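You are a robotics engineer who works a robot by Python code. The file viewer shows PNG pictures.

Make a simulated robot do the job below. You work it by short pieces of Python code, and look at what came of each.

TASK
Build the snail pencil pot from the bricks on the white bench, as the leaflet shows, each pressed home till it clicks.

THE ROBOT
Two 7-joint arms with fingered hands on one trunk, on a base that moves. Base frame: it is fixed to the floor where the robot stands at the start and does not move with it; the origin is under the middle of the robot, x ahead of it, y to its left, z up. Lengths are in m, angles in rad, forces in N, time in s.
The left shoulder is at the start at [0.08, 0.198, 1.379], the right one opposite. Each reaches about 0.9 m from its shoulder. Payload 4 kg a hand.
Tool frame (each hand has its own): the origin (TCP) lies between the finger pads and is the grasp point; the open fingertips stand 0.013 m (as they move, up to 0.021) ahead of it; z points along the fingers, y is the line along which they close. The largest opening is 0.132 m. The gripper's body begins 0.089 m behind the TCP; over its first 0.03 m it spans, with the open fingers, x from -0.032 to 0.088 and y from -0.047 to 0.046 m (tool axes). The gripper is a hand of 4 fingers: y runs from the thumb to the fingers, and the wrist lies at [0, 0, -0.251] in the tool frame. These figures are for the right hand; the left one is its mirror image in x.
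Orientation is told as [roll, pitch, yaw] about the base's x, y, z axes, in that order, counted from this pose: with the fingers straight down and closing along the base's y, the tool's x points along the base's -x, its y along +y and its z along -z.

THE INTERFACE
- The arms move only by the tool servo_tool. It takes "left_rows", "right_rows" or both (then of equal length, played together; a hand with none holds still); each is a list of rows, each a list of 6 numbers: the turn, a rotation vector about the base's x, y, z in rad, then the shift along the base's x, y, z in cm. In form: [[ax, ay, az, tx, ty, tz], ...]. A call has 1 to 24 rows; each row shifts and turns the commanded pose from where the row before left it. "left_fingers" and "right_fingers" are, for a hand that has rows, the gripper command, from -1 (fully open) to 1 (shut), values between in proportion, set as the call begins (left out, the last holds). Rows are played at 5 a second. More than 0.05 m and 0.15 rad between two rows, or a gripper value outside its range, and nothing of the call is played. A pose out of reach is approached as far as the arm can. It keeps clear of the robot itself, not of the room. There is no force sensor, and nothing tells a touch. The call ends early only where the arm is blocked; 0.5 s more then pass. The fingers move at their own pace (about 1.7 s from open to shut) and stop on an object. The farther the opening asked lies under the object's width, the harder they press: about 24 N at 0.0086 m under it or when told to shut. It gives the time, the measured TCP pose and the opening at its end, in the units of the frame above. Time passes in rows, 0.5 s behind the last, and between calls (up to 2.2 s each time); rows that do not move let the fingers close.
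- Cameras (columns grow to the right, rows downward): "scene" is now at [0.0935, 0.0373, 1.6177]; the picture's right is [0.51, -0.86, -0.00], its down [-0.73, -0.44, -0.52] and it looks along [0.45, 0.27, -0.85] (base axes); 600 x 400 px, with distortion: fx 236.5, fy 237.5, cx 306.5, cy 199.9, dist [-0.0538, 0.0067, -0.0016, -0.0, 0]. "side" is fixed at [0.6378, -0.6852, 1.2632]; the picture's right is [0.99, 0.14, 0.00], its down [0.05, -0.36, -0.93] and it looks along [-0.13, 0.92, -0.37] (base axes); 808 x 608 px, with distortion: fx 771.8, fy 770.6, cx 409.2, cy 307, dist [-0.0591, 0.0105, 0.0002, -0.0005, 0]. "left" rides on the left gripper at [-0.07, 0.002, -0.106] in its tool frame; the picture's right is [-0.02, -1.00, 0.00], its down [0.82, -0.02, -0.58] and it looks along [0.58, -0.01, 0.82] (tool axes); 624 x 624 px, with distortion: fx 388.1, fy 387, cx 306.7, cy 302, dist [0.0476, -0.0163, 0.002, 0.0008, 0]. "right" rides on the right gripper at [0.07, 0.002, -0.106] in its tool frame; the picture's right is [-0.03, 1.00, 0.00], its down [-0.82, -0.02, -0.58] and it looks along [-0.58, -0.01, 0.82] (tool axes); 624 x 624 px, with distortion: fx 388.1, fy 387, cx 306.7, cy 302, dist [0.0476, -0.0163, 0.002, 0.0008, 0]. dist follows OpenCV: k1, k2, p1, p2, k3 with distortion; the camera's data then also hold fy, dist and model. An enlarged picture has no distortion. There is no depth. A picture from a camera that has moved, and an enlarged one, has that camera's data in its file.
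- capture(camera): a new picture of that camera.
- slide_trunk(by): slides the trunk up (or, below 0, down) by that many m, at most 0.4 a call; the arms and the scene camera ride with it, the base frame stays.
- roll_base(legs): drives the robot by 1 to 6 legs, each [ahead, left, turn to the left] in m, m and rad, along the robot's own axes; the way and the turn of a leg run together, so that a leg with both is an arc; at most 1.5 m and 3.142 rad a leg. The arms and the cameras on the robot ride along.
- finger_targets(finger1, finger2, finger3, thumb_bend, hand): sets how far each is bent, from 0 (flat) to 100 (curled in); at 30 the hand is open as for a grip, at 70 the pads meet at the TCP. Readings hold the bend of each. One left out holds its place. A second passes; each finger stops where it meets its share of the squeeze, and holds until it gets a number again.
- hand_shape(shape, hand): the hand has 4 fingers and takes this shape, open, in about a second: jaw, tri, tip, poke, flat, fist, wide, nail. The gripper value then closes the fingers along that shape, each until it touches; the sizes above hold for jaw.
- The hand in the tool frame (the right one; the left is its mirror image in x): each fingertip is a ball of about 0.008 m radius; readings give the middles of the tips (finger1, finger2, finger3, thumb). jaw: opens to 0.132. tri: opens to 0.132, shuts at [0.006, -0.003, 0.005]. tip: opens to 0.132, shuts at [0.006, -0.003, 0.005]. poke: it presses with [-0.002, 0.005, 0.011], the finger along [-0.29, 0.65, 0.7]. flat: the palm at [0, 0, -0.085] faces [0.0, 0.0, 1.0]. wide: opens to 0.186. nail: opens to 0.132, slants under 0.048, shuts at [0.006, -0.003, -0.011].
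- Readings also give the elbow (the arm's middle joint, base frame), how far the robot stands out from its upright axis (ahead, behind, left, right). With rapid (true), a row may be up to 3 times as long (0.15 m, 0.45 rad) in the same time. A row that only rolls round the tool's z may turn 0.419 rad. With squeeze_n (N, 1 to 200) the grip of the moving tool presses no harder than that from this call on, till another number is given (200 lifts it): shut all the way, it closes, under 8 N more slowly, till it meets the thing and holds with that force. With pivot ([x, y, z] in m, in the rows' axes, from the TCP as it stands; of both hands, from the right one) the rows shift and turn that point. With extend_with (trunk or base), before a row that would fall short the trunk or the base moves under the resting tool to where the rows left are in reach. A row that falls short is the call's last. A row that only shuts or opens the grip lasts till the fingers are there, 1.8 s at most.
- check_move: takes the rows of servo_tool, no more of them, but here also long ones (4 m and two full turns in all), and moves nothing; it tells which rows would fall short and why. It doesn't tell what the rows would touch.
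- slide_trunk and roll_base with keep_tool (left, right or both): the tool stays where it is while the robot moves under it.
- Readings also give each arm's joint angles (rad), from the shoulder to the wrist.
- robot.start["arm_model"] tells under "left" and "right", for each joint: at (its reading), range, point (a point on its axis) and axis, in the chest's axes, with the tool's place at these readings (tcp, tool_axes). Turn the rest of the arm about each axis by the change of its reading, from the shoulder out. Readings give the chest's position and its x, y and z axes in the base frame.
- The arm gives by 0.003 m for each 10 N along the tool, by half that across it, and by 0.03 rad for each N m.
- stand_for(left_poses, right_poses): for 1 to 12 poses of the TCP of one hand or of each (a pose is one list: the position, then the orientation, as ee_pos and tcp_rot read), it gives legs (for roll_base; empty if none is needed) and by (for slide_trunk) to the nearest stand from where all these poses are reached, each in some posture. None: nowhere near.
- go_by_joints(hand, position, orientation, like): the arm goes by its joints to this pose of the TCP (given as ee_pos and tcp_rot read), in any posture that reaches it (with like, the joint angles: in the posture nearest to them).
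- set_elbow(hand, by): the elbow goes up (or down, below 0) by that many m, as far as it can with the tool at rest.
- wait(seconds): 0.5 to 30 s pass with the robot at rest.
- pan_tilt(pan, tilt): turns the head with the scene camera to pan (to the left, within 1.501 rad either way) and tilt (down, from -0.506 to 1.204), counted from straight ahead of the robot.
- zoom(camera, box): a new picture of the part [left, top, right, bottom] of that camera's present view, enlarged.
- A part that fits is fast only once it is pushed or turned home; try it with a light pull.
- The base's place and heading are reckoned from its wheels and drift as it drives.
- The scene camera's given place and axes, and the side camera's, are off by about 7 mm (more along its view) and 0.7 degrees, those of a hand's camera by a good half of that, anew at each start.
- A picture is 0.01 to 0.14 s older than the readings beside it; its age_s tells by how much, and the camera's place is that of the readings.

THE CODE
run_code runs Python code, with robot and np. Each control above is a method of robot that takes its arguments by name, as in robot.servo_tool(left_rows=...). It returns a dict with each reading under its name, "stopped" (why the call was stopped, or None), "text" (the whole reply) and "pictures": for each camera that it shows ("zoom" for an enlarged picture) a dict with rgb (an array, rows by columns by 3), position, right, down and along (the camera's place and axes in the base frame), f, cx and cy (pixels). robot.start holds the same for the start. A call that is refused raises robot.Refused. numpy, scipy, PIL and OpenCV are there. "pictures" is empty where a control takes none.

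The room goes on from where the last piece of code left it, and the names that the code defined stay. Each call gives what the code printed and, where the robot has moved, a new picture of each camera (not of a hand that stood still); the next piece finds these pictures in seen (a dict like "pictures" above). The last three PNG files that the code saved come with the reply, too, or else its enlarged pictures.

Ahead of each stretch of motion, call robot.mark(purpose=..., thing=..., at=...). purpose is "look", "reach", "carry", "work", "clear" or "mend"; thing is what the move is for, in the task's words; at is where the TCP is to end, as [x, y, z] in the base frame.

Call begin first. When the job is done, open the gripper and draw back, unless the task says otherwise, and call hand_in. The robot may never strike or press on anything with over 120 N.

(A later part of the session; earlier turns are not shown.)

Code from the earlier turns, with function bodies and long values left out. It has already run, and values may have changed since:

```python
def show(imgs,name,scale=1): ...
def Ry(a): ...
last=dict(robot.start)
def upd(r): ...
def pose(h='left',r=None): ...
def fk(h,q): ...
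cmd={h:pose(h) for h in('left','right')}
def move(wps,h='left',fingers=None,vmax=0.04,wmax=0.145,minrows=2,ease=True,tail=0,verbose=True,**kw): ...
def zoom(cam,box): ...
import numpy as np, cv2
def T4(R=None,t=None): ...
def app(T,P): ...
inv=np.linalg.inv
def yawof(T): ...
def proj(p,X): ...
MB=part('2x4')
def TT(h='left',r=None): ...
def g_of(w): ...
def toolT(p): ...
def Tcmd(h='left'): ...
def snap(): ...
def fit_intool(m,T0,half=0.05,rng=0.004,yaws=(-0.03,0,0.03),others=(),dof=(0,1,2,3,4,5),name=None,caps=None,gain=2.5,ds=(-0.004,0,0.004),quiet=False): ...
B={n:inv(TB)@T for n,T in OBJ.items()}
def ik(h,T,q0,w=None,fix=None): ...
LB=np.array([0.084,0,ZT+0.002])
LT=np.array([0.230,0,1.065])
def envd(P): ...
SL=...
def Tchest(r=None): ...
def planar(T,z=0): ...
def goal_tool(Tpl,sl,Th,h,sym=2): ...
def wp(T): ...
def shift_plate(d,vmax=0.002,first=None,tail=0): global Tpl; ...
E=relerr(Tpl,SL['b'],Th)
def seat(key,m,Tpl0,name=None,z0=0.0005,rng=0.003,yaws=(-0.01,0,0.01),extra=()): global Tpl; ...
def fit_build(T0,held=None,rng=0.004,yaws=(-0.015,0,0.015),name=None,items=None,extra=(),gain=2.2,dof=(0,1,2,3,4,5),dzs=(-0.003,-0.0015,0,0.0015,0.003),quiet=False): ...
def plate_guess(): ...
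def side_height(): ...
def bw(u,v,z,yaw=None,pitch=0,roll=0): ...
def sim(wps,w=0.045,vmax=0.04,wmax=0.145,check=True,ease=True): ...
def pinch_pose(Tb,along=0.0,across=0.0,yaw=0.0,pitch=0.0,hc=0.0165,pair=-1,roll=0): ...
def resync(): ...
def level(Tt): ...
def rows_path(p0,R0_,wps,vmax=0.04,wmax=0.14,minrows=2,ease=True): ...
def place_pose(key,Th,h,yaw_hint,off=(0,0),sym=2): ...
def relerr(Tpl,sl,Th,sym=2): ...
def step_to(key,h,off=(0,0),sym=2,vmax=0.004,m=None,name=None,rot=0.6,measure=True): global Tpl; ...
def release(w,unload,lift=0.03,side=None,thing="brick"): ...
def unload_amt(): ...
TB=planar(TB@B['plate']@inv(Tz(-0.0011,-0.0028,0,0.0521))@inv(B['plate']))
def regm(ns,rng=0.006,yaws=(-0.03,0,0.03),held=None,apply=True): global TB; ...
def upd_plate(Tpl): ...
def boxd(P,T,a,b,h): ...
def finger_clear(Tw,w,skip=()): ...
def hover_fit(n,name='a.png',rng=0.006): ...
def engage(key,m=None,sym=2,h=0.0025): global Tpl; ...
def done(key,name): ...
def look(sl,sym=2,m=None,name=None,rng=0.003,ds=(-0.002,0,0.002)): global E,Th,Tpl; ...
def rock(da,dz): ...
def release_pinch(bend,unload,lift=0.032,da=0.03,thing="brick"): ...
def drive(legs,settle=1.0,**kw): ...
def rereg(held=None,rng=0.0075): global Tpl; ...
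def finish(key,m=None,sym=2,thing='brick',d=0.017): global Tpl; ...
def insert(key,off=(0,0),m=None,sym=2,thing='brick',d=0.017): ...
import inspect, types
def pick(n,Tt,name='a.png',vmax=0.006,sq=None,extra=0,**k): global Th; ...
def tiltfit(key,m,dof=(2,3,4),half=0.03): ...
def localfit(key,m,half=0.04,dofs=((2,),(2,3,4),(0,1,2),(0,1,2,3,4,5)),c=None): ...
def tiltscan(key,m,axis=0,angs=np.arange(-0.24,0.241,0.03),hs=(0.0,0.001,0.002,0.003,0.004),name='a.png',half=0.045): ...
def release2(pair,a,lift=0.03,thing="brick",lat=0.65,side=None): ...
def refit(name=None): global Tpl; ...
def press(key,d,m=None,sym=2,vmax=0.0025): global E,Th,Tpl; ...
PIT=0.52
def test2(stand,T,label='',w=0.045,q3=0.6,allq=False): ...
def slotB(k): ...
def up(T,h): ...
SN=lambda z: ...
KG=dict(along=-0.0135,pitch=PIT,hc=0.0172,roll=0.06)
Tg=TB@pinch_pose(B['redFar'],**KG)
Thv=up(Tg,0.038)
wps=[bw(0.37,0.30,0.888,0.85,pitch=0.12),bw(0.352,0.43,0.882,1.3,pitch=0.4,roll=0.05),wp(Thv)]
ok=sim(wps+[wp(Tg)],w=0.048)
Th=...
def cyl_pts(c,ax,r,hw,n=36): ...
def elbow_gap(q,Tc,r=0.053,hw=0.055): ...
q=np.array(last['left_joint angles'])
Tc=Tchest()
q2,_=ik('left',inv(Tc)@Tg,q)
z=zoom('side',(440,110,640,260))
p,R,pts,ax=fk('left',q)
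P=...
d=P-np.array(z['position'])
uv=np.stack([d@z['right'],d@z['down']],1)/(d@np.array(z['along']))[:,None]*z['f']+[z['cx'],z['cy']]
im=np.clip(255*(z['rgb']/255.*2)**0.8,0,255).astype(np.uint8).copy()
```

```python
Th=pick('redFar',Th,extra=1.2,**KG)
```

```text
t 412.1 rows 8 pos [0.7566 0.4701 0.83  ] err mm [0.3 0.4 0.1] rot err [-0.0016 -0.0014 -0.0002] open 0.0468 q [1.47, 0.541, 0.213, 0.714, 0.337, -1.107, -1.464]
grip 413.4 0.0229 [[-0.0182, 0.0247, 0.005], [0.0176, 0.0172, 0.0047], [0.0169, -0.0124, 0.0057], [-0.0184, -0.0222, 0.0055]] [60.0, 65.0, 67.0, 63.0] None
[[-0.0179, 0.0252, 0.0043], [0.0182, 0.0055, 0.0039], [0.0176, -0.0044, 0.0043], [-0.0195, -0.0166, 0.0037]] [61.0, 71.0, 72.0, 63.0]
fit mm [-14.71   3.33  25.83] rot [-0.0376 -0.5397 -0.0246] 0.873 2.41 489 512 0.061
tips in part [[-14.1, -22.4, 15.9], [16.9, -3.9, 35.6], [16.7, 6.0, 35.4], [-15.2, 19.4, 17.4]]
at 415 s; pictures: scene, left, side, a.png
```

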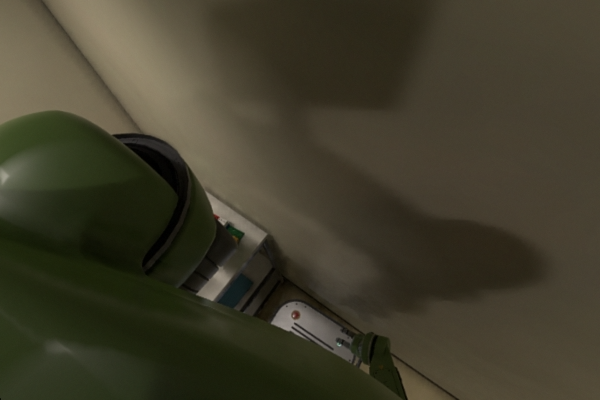

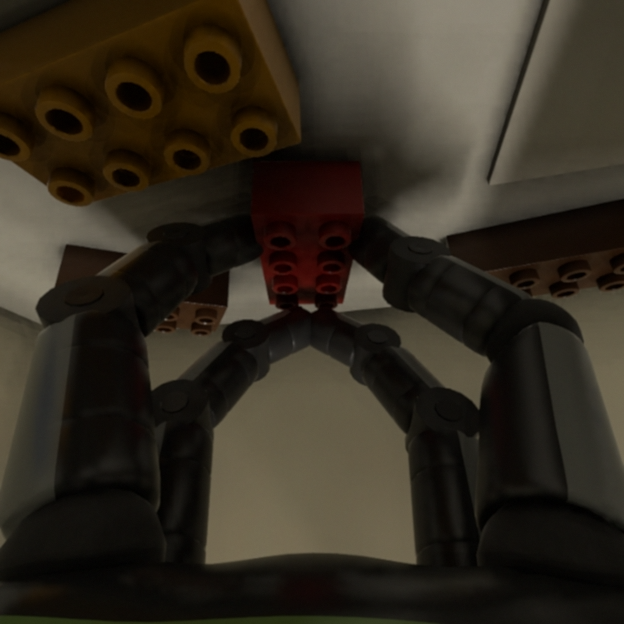

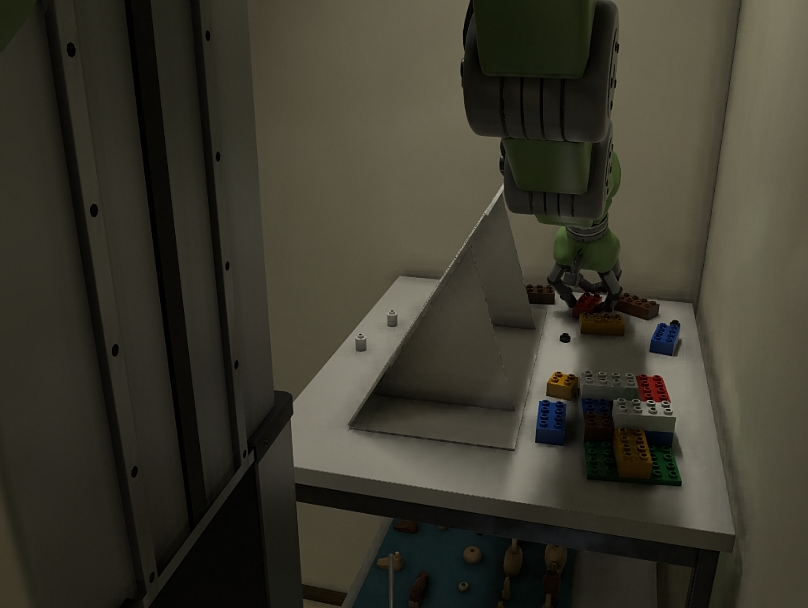

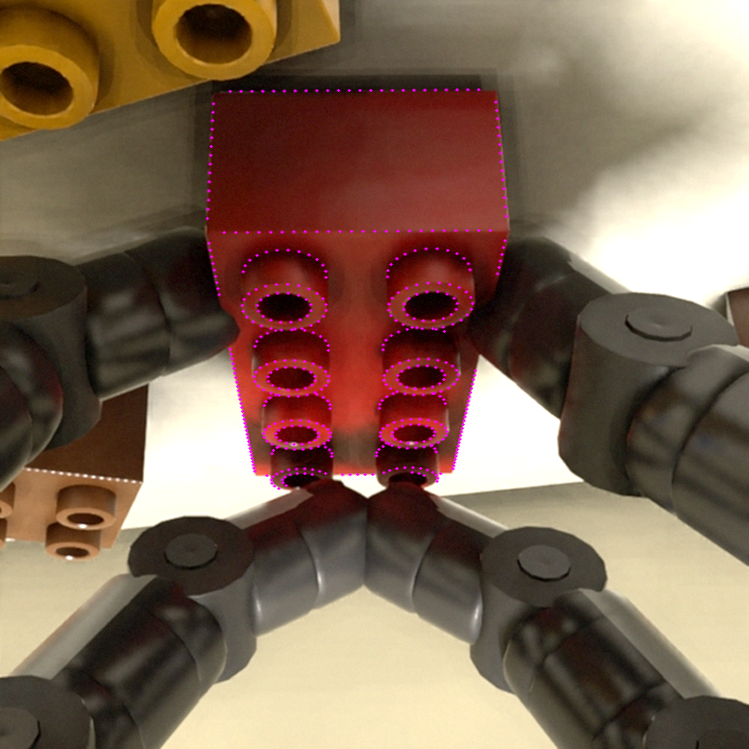

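```python
Tp0=place_pose('g',Th,0.0,4.83)
robot.mark(purpose="carry",thing="red brick",at=[float(x) for x in Tp0[:3,3]])
def trunk(by,**kw):
    r=upd(robot.slide_trunk(by=by,**kw));print('trunk',r['time'],r['stopped'],r['chest position'],r['left_ee_pos']);snap()
    cmd['left']=pose('left');cmd['right']=pose('right');return r
r=trunk(0.062)
Th=fit_intool(MB,Th,rng=0.002,ds=(-0.002,0,0.002));print('tips in part',np.round(app(inv(Th),np.array(last['left_fingertips']))*1000,1).tolist())
Tp=place_pose('g',Th,0.028,4.83,off=(0.002,-0.002));Tp0=place_pose('g',Th,0.0,4.83);pb=(inv(TB)@Tp)[:3,3];print(pb,yawof(inv(TB)@Tp))
print(app(inv(B['plate'])@inv(TB)@Tp0,np.array(last['left_fingertips']))/0.016+[6,3,0])
wps=[bw(0.355,0.42,0.90,2.1,pitch=0.3),bw(0.365,0.32,0.905,3.15,pitch=0.1),bw(0.365,0.24,0.905,4.1,pitch=0.25),(app(TB,[pb[0],pb[1]+0.012,pb[2]+0.012]),Tp[:3,:3]),wp(Tp)]
ok=sim(wps+[wp(Tp0)],w=0.03);print(ok)
```

```text
trunk 416.0 None [0.5392, -0.3612, 1.4169] [0.7571, 0.4691, 0.8915]
fit mm [-14.88   3.38  25.6 ] rot [-0.0355 -0.5427 -0.0272] 0.872 1.74 494 511 0.063
tips in part [[-14.0, -22.3, 15.8], [17.1, -3.9, 35.5], [16.9, 6.1, 35.3], [-14.9, 19.5, 17.2]]
[0.3632 0.151  0.8823] -1.4894148994724006
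[[ 5.128  -0.3911  2.6295]
 [ 7.0667  0.7587  3.8652]
 [ 7.0577  1.3788  3.8498]
 [ 5.0661  2.2214  2.7171]]
rows 30 min clearance mm [wall,left wall,leaflet] arm [ 52. 176.  44.] @ [18  0  0] hand [29. 76. 51.] @ [15  0  0] ik 0.0 q end [ 1.4  -0.17  1.13  0.34  1.   -2.3   2.63]
True
at 416 s; pictures: scene, right, left, side, 984_zoom.png
```

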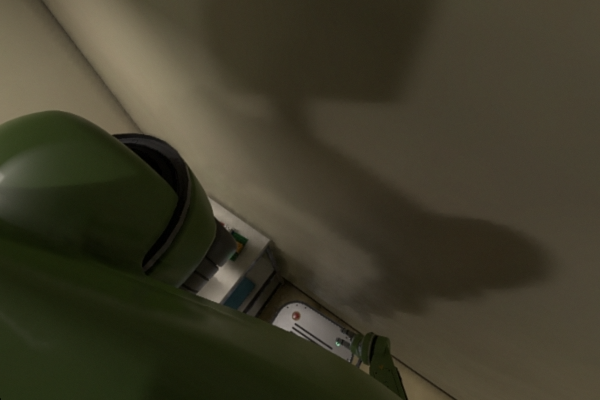

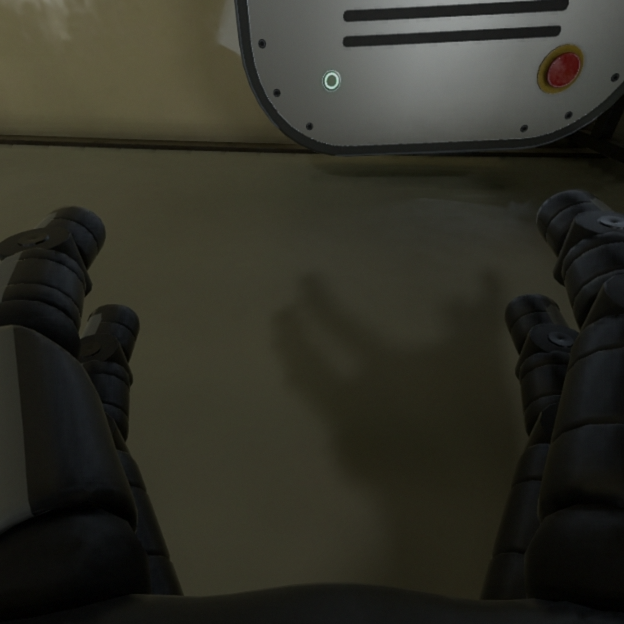

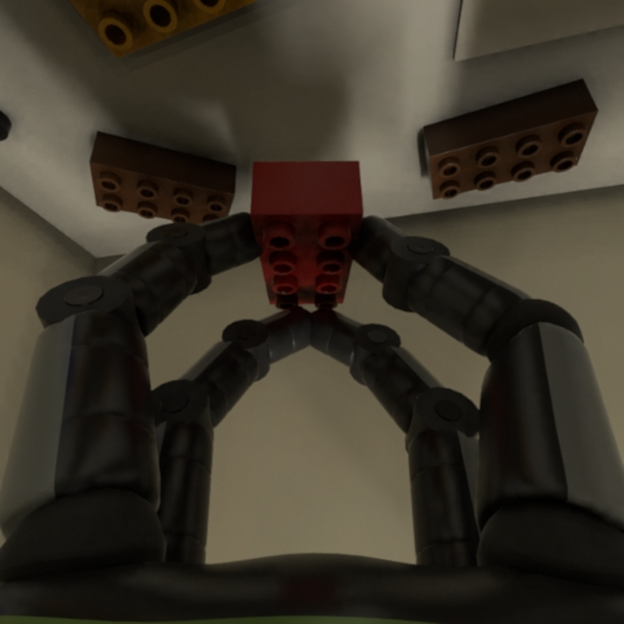

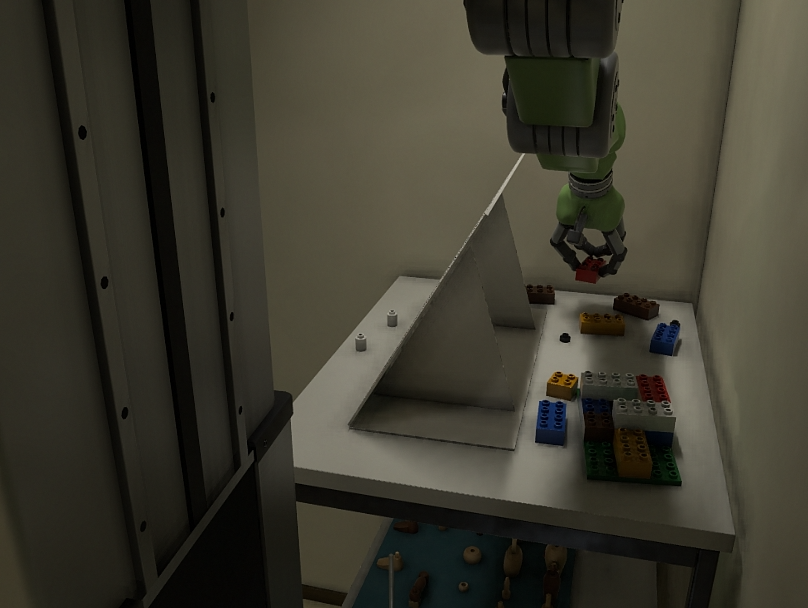

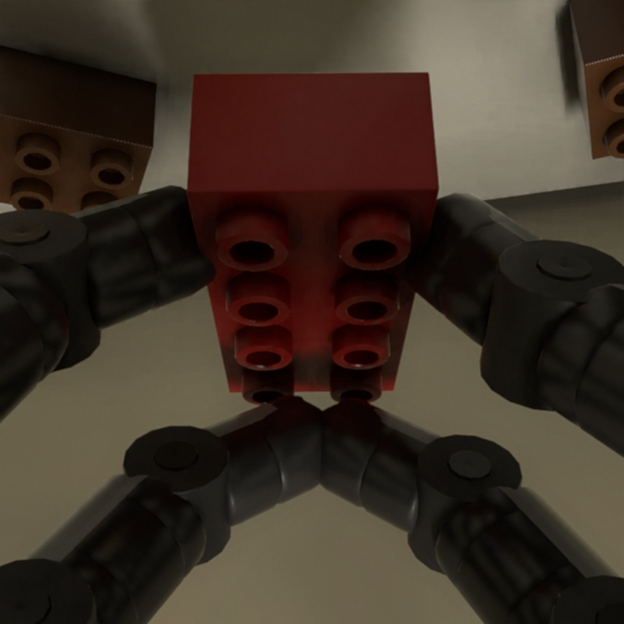

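```python
r=move(wps,tail=2,vmax=0.035)
if not r['stopped']:
    print(Tchest()[2,3]);Tpl=plate_guess();look(SL['g'],2,MB,name='a.png',rng=0.005)
```

```text
t 422.7 rows 31 pos [0.7402 0.0982 0.8839] err mm [ 0.1 -0.4  1.6] rot err [-0.0021 -0.0017  0.0018] open 0.0164 q [1.401, -0.236, 1.267, 0.314, 1.058, -2.384, 2.686]
1.4206
build fit: moved mm [-1.35 -0.6   1.31] rot [-0.0015  0.0057 -0.0013] 2.27 4 2005 2113 0.073 
fit mm [-14.23   3.23  25.78] rot [-0.0324 -0.5315  0.0067] 0.764 1.5 464 496 0.058
held vs slot (plate axes): mm [ 4.23 -1.2  28.43] rot [ 0.0152 -0.0185 -0.0285]
plate in bench [0.3938 0.1577 0.7996] tips in part [[-13.6, -20.1, 16.8], [16.9, -3.1, 35.2], [16.4, 6.9, 34.9], [-13.4, 21.4, 16.7]]
at 423 s; pictures: scene, left, side, a.png
```

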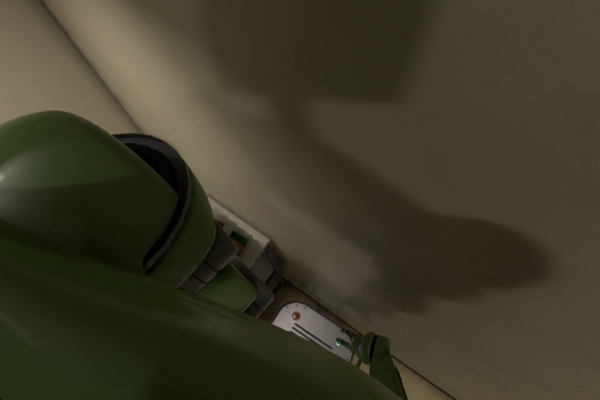

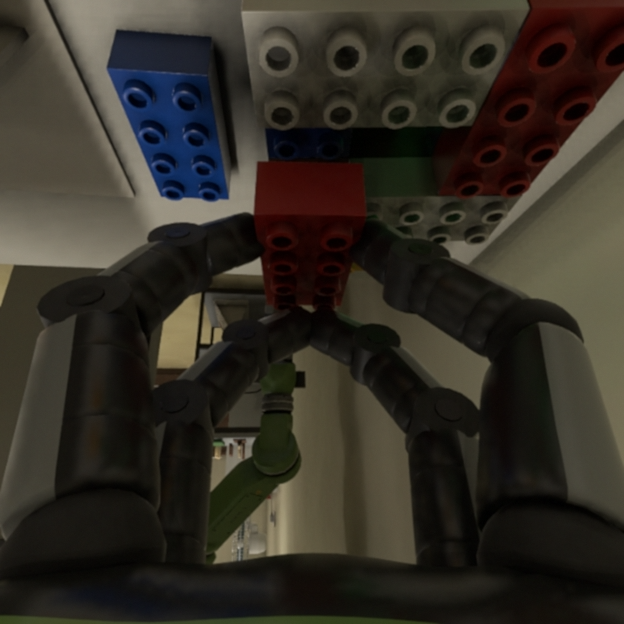

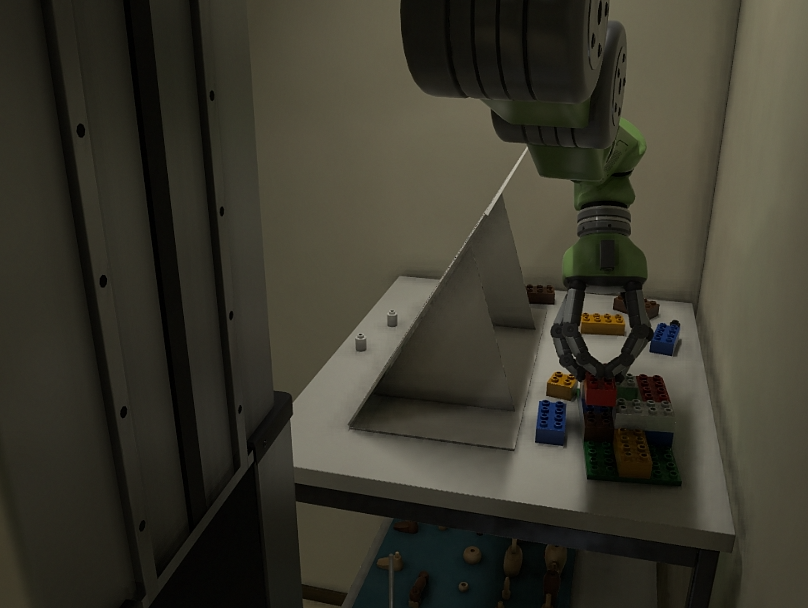

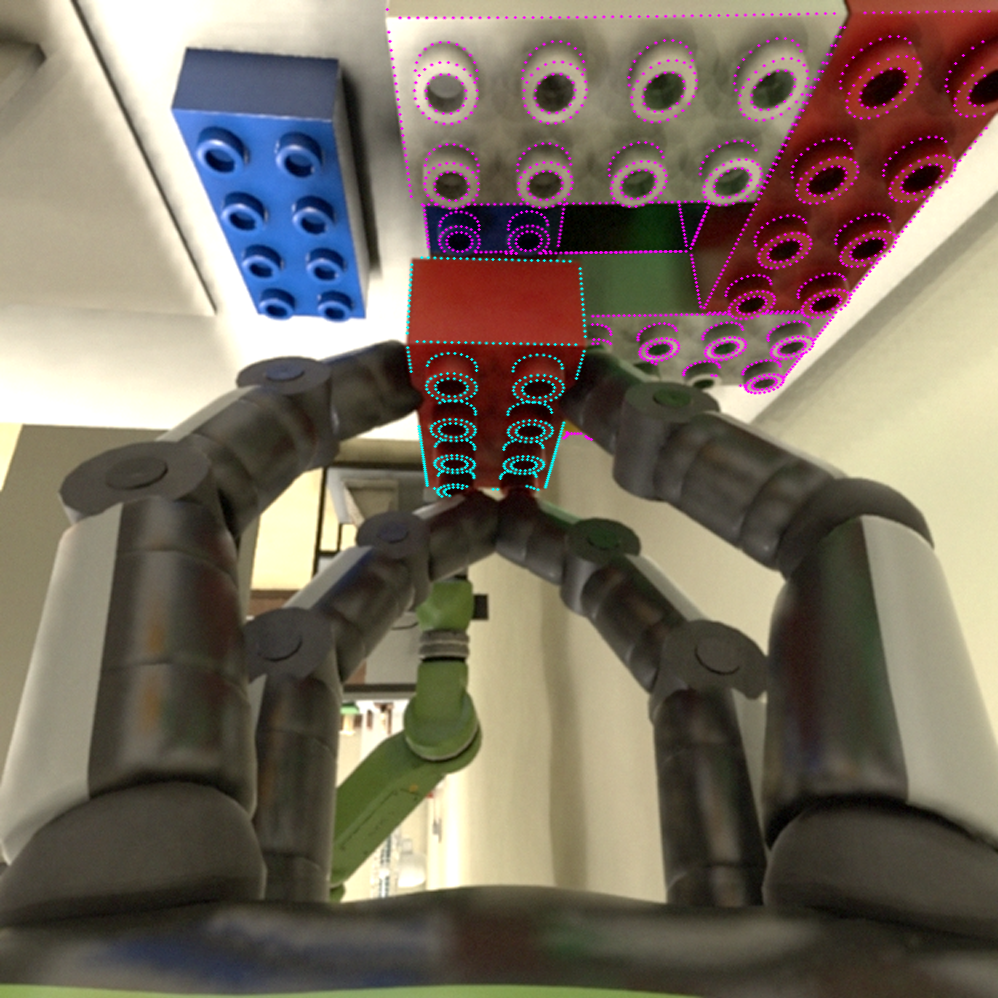

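```python
upd_plate(Tpl)
step_to('g',0.0065,off=(0.0014,-0.0016),m=MB,rot=1.0,name='a.png')
```

```text
plate at [0.3938 0.1577] -1.4495 z 0.7996
t 425.2 rows 10 pos [0.7399 0.1007 0.8628] err mm [-0.2 -0.4  2.4] rot err [ 0.0016 -0.0026  0.0035] open 0.016 q [1.403, -0.211, 1.183, 0.347, 0.99, -2.293, 2.649]
build fit: moved mm [-1.1   0.44 -0.48] rot [ 0.     -0.0045 -0.0036] 1.84 4 1805 1984 0.075 
fit mm [-15.25   3.06  25.16] rot [-0.0444 -0.545  -0.0077] 0.788 1.63 441 477 0.055
held vs slot (plate axes): mm [ 1.58 -1.88  6.99] rot [-0.0153  0.0178  0.0144]
plate in bench [0.3938 0.1591 0.8   ] tips in part [[-12.9, -20.3, 16.4], [17.6, -3.9, 35.4], [17.2, 6.0, 35.2], [-12.2, 21.1, 16.8]]
at 425 s; pictures: scene, left, side, a.png
```

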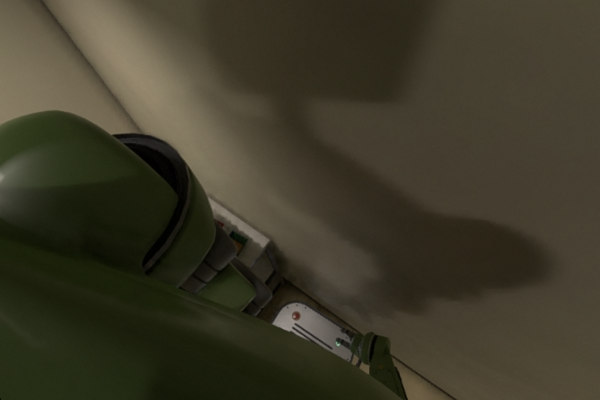

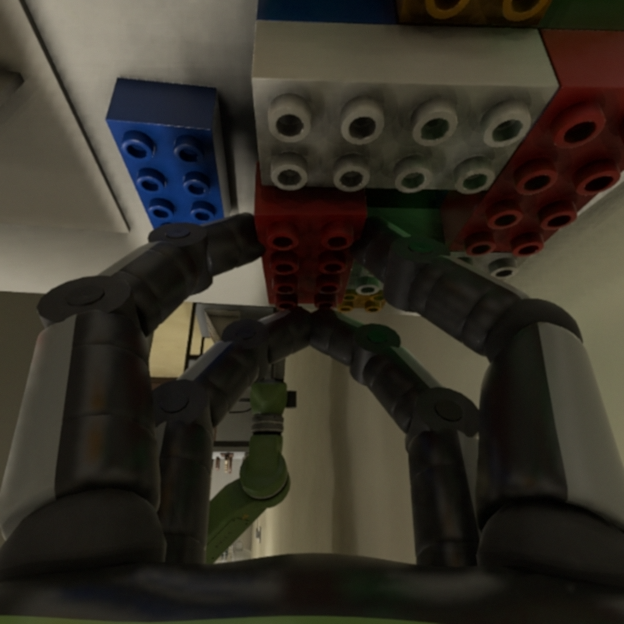

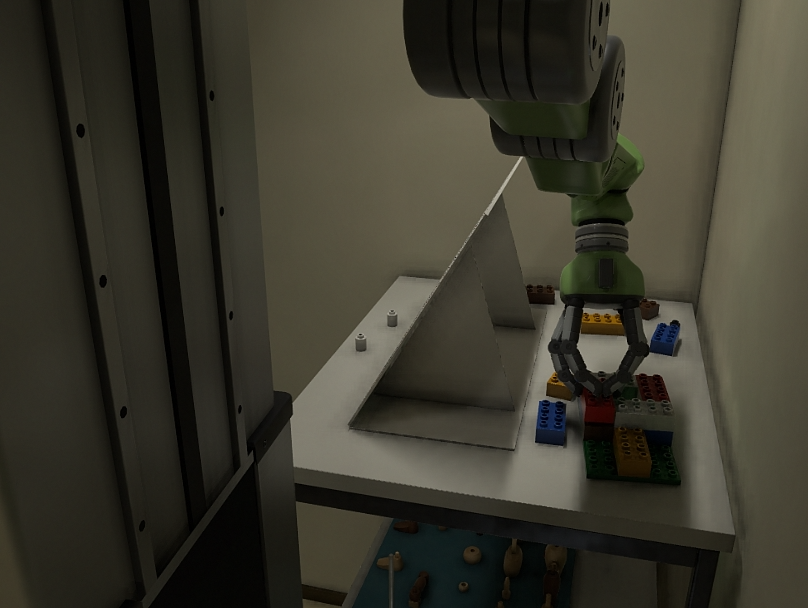

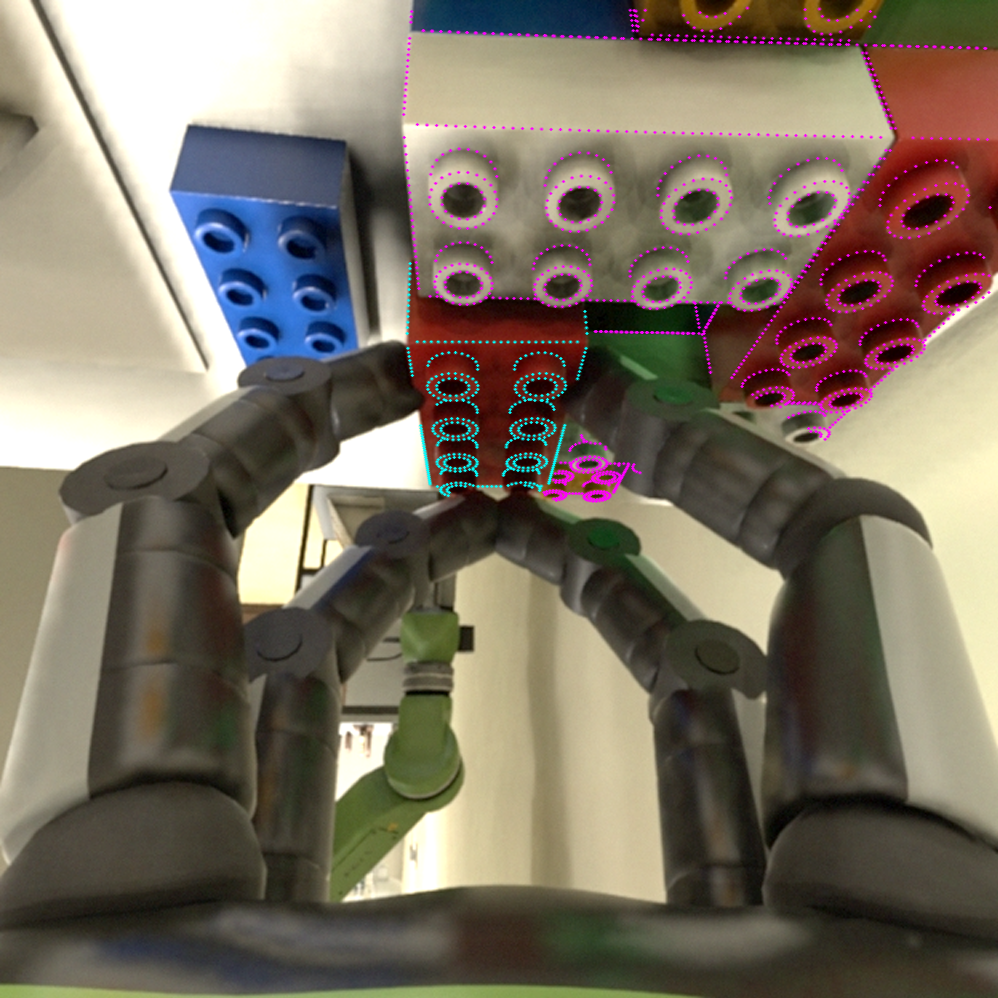

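```python
robot.mark(purpose="work",thing="red brick",at=[float(x) for x in cmd['left'][0]-[0,0,E[2,3]]])
step_to('g',0.0027,off=(0.0001,-0.0001),m=MB,rot=0.7,vmax=0.0012,name='a.png')
```

```text
t 427.8 rows 7 pos [0.7409 0.1038 0.8569] err mm [-0.7  0.8  0.8] rot err [0.0031 0.0021 0.0032] open 0.016 q [1.405, -0.162, 1.138, 0.326, 0.986, -2.285, 2.63]
build fit: moved mm [ 0.59  0.02 -0.28] rot [0.0048 0.     0.0001] 2.02 4 1814 2013 0.078 
fit mm [-14.59   3.03  25.04] rot [-0.0447 -0.5273 -0.0052] 0.815 1.63 424 452 0.062
held vs slot (plate axes): mm [0.   0.03 3.58] rot [-0.0091 -0.0124  0.0015]
plate in bench [0.393  0.1598 0.7979] tips in part [[-13.0, -20.4, 16.1], [17.7, -3.9, 34.6], [17.3, 6.0, 34.4], [-12.5, 21.0, 16.6]]
at 428 s; pictures: scene, left, side, a.png
```

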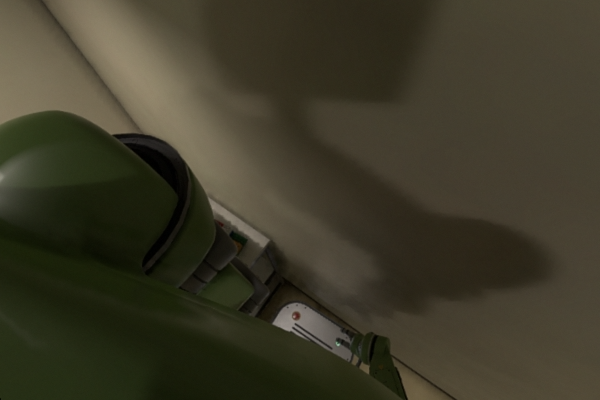

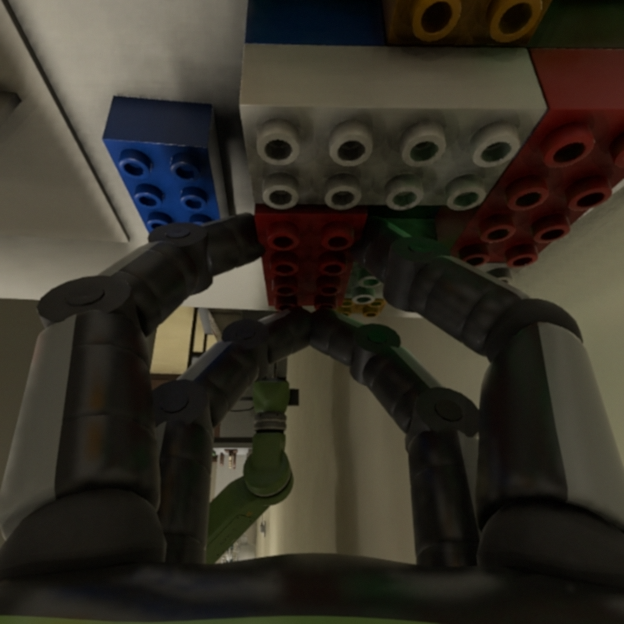

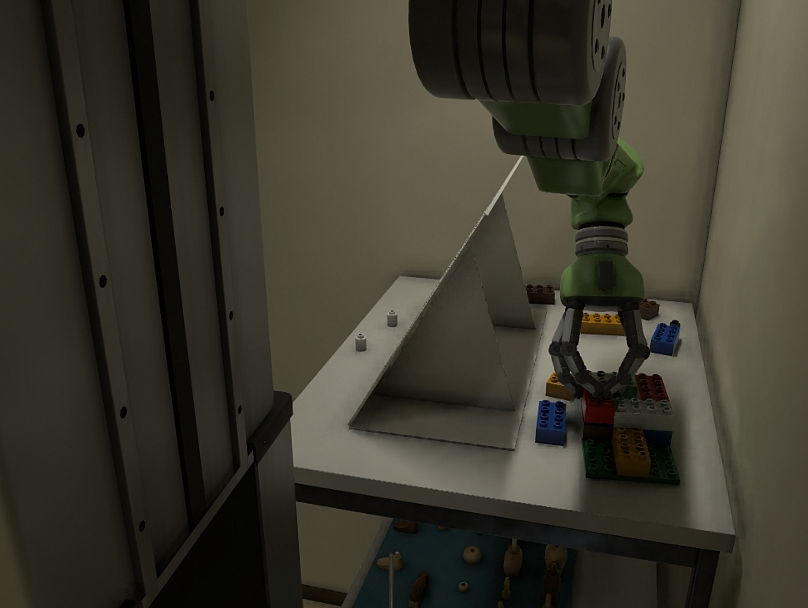

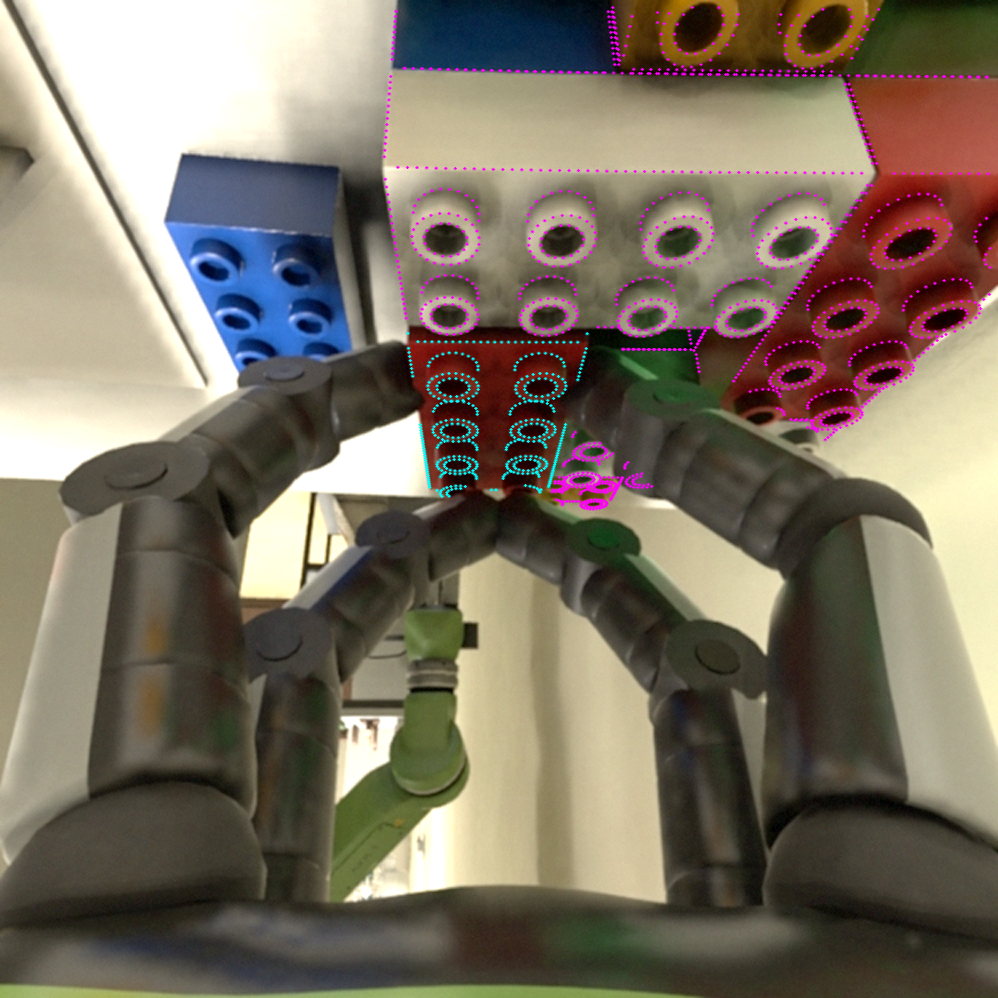

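```python
upd_plate(Tpl)
def meas(key,m=None,axis=1,angs=np.arange(-0.08,0.081,0.02),name='a.png'):
    global Tpl,Th,E
    m=m or MB
    snap();Tpl=fit_build(plate_guess(),held=(m,Th),rng=0.003)
    Th=tiltscan(key,m,axis=axis,angs=angs,hs=(0,0.001,0.002,0.003),name=name);E=relerr(Tpl,SL[key],Th,2)
    print('tips in slot',np.round(app(inv(Tpl@SL[key]),np.array(last['left_fingertips']))*1000,1).tolist())
def rockto(da,dz,vmax=0.0025):
    T=Tcmd();c=np.array([-0.018,0,0.005]);Rr=Ry(da);T1=T@T4(Rr,c-Rr@c);T1[2,3]-=dz
    return move([wp(T1)],vmax=vmax,wmax=0.008,ease=False,tail=1)
rockto(-0.02,0.016);meas('g')
```

```text
plate at [0.393  0.1598] -1.4517 z 0.7979
t 429.7 rows 8 pos [0.7409 0.1036 0.8515] err mm [-0.7  0.9 11.6] rot err [ 0.0131 -0.0012  0.0059] open 0.0171 q [1.403, -0.164, 1.11, 0.354, 0.951, -2.238, 2.601]
build fit: moved mm [ 0.47 -0.3   0.44] rot [0.0004 0.0058 0.0002] 2.1 4 1762 1970 0.081 
g fit [-0.19  0.04  0.37] [ 0.0001 -0.0096 -0.0003] 0.84 357 379 0.057
corner heights [0.06 0.67 0.07 0.68]
held vs slot (plate axes): mm [-0.19  0.04  0.37] rot [ 0.0001 -0.0096 -0.0003]
tips in slot [[-13.7, -19.9, 13.9], [17.3, -3.1, 31.7], [16.9, 6.8, 31.5], [-13.7, 20.7, 15.4]]
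at 430 s; pictures: scene, left, side, a.png
```

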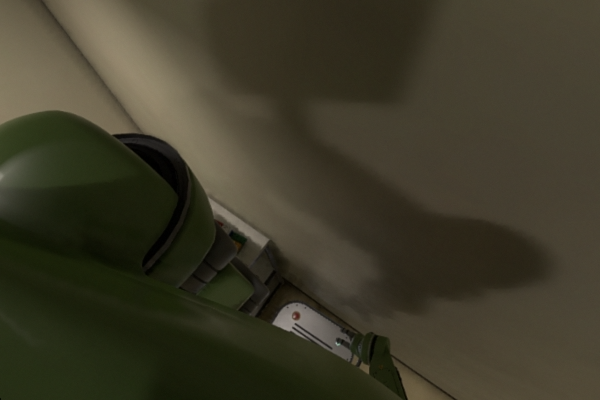

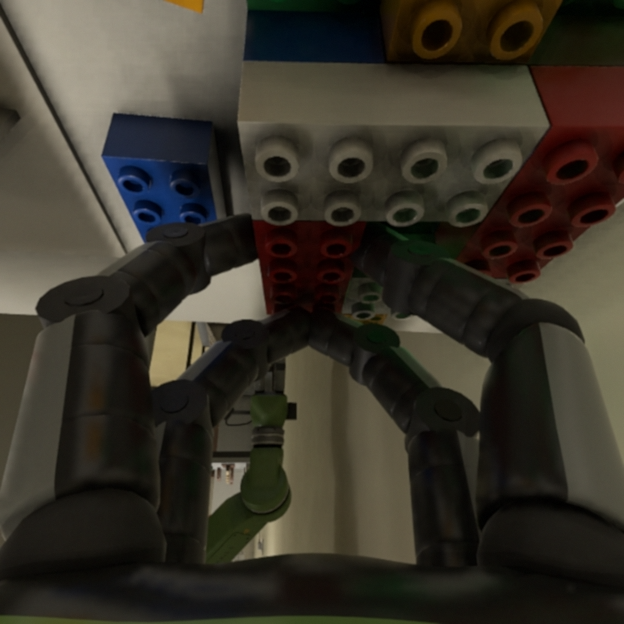

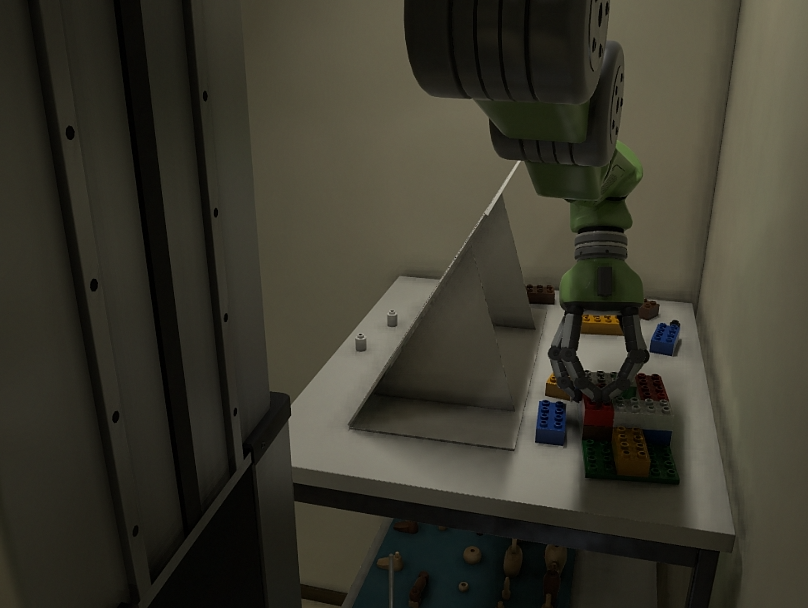

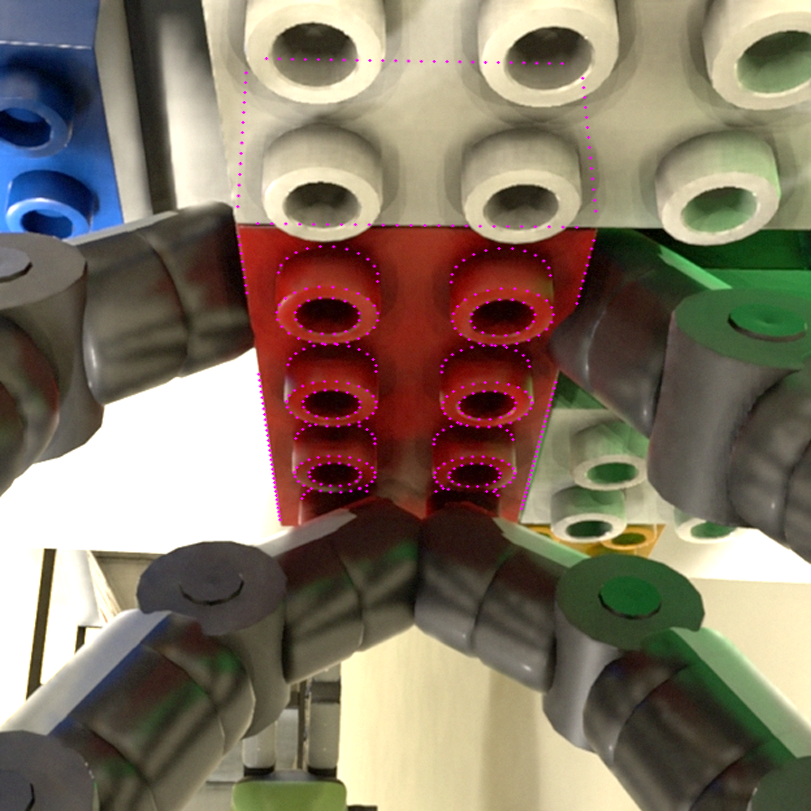

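```python
rockto(-0.022,0.002);meas('g',angs=np.arange(-0.04,0.041,0.02));seat('g',MB,Tpl)
z=zoom('side',(570,370,690,460));show(np.clip(255*(z['rgb']/255.*2.2)**0.8,0,255).astype(np.uint8),'b.png')
```

```text
t 430.5 rows 4 pos [0.7409 0.1034 0.851 ] err mm [-0.7  1.  13.4] rot err [ 0.0081 -0.0006  0.0076] open 0.0172 q [1.401, -0.19, 1.124, 0.377, 0.941, -2.224, 2.595]
build fit: moved mm [ 0.7  -0.39  0.59] rot [-0.002   0.0044  0.0008] 2.18 4 1713 1928 0.082 
g fit [-0.44  0.04  0.14] [-0.0007  0.0021  0.0013] 0.82 343 368 0.054
corner heights [0.22 0.09 0.2  0.07]
held vs slot (plate axes): mm [-0.44  0.04  0.14] rot [-0.0007  0.0021  0.0013]
tips in slot [[-13.9, -19.9, 13.4], [17.4, -3.1, 30.7], [16.7, 6.2, 31.6], [-13.9, 20.6, 14.9]]
build fit: moved mm [ 0.   -0.01  0.01] rot [-0.0001 -0.0001 -0.    ] 2.18 4 1730 1939 0.08 
g height mm -0.08 (res 0.061 ) free fit [-0.39  0.06  0.11] [0.0001 0.0018 0.0013] 346 368 0.059
at 431 s; pictures: scene, side, a.png, b.png
```

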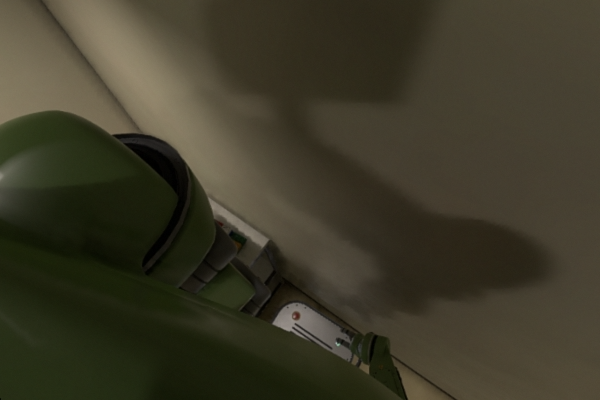

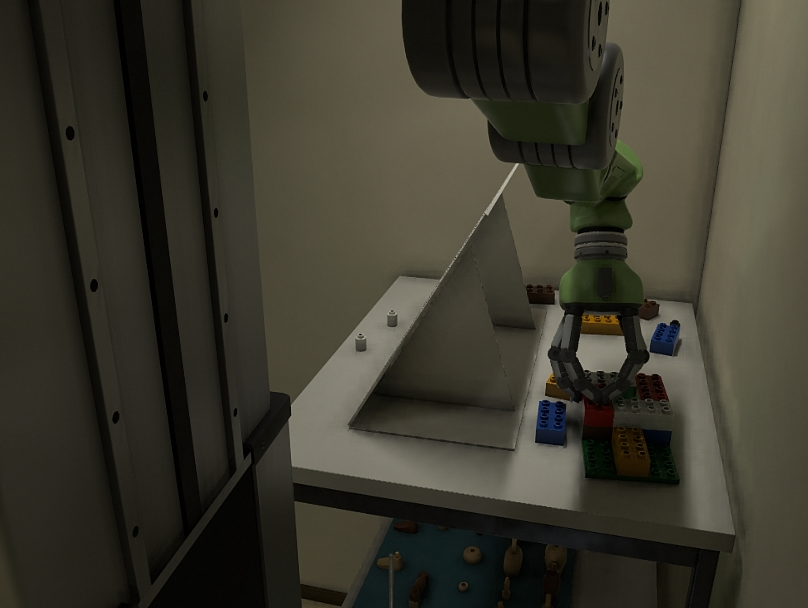

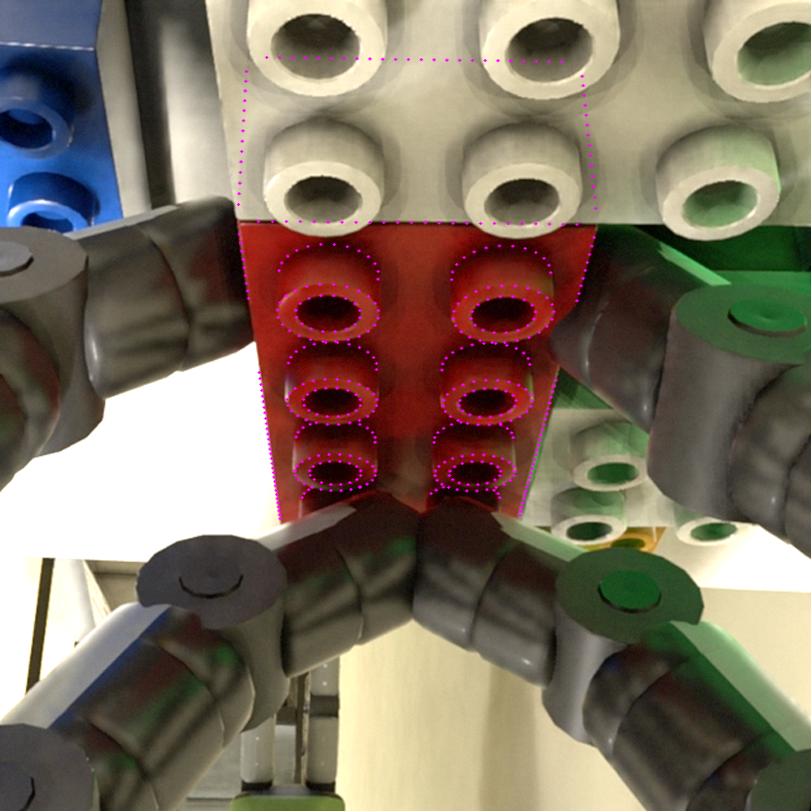

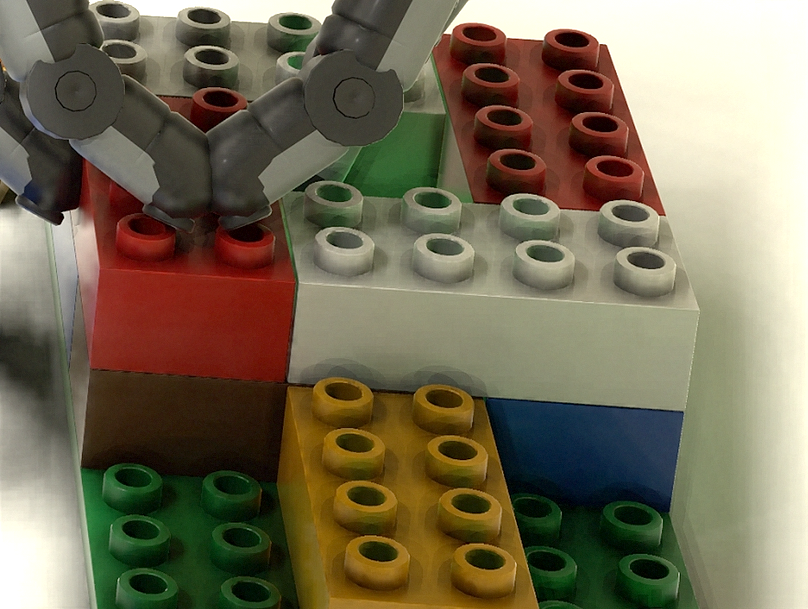

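```python
def release_pinch2(key,gap=0.0265,lift=0.034,da=0.04,thing="brick",lat=0.6):
    T=Tcmd();e=(TT()[:3,3]+toolT(seen['left'])[:3,3])/2-T[:3,3];d=np.r_[e[:2]*lat,max(0,e[2]-0.0005)]
    robot.mark(purpose="clear",thing=thing,at=[float(x) for x in T[:3,3]+d+[0,0,lift]])
    tips=np.array(last['left_fingertips']);ts=app(inv(Tpl@SL[key]),tips)
    a1=abs(tips[0,1])+gap-abs(ts[0,1]);a4=abs(tips[3,1])+gap-abs(ts[3,1]);bf=lambda a:float(30+(0.074-a)/0.00165-(0.6 if a<0.03 else 0))
    c=np.array([-0.018,0,0.005]);Rr=Ry(da);T1=T@T4(Rr,c-Rr@c);T1[:3,3]+=d
    move([wp(T1)],vmax=0.004,wmax=0.012,ease=False,verbose=False)
    r=upd(robot.finger_targets(finger1=bf(a1),thumb_bend=bf(a4),hand='left'));print(r['time'],a1,a4,r['left_fingertips'])
    p,R=cmd['left'];move([(p+[0,0,lift],None)],vmax=0.007)
release_pinch2('g',thing="red brick");done('g','redFar')
refit('a.png');seat('g',MB,Tpl)
z=zoom('side',(570,360,690,450));show(np.clip(255*(z['rgb']/255.*2.2)**0.8,0,255).astype(np.uint8),'b.png')
```

```text
432.9 0.02916606891405677 0.023859169245287727 [[-0.0177, 0.0321, 0.0052], [0.0182, 0.0055, 0.0039], [0.0182, -0.0041, 0.004], [-0.0197, -0.0262, 0.0048]]
t 434.5 rows 6 pos [0.7411 0.1054 0.886 ] err mm [-0.4  1.6  0.9] rot err [ 0.004  -0.0023  0.0076] open 0.0423 q [1.407, -0.227, 1.29, 0.283, 1.037, -2.353, 2.683]
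build fit: moved mm [-2.82  1.43  1.1 ] rot [0.0006 0.0055 0.0004] 2.72 4 2832 2957 0.062 
plate at [0.3941 0.1627] -1.4512 z 0.7994
build fit: moved mm [-0.06 -0.05  0.06] rot [-0.0003  0.0002  0.0001] 2.03 4 1993 2093 0.066 
g height mm -0.05 (res 0.064 ) free fit [-0.25  0.08  0.12] [ 0.0013  0.0019 -0.0012] 479 503 0.058
at 435 s; pictures: scene, left, side, a.png, b.png
```

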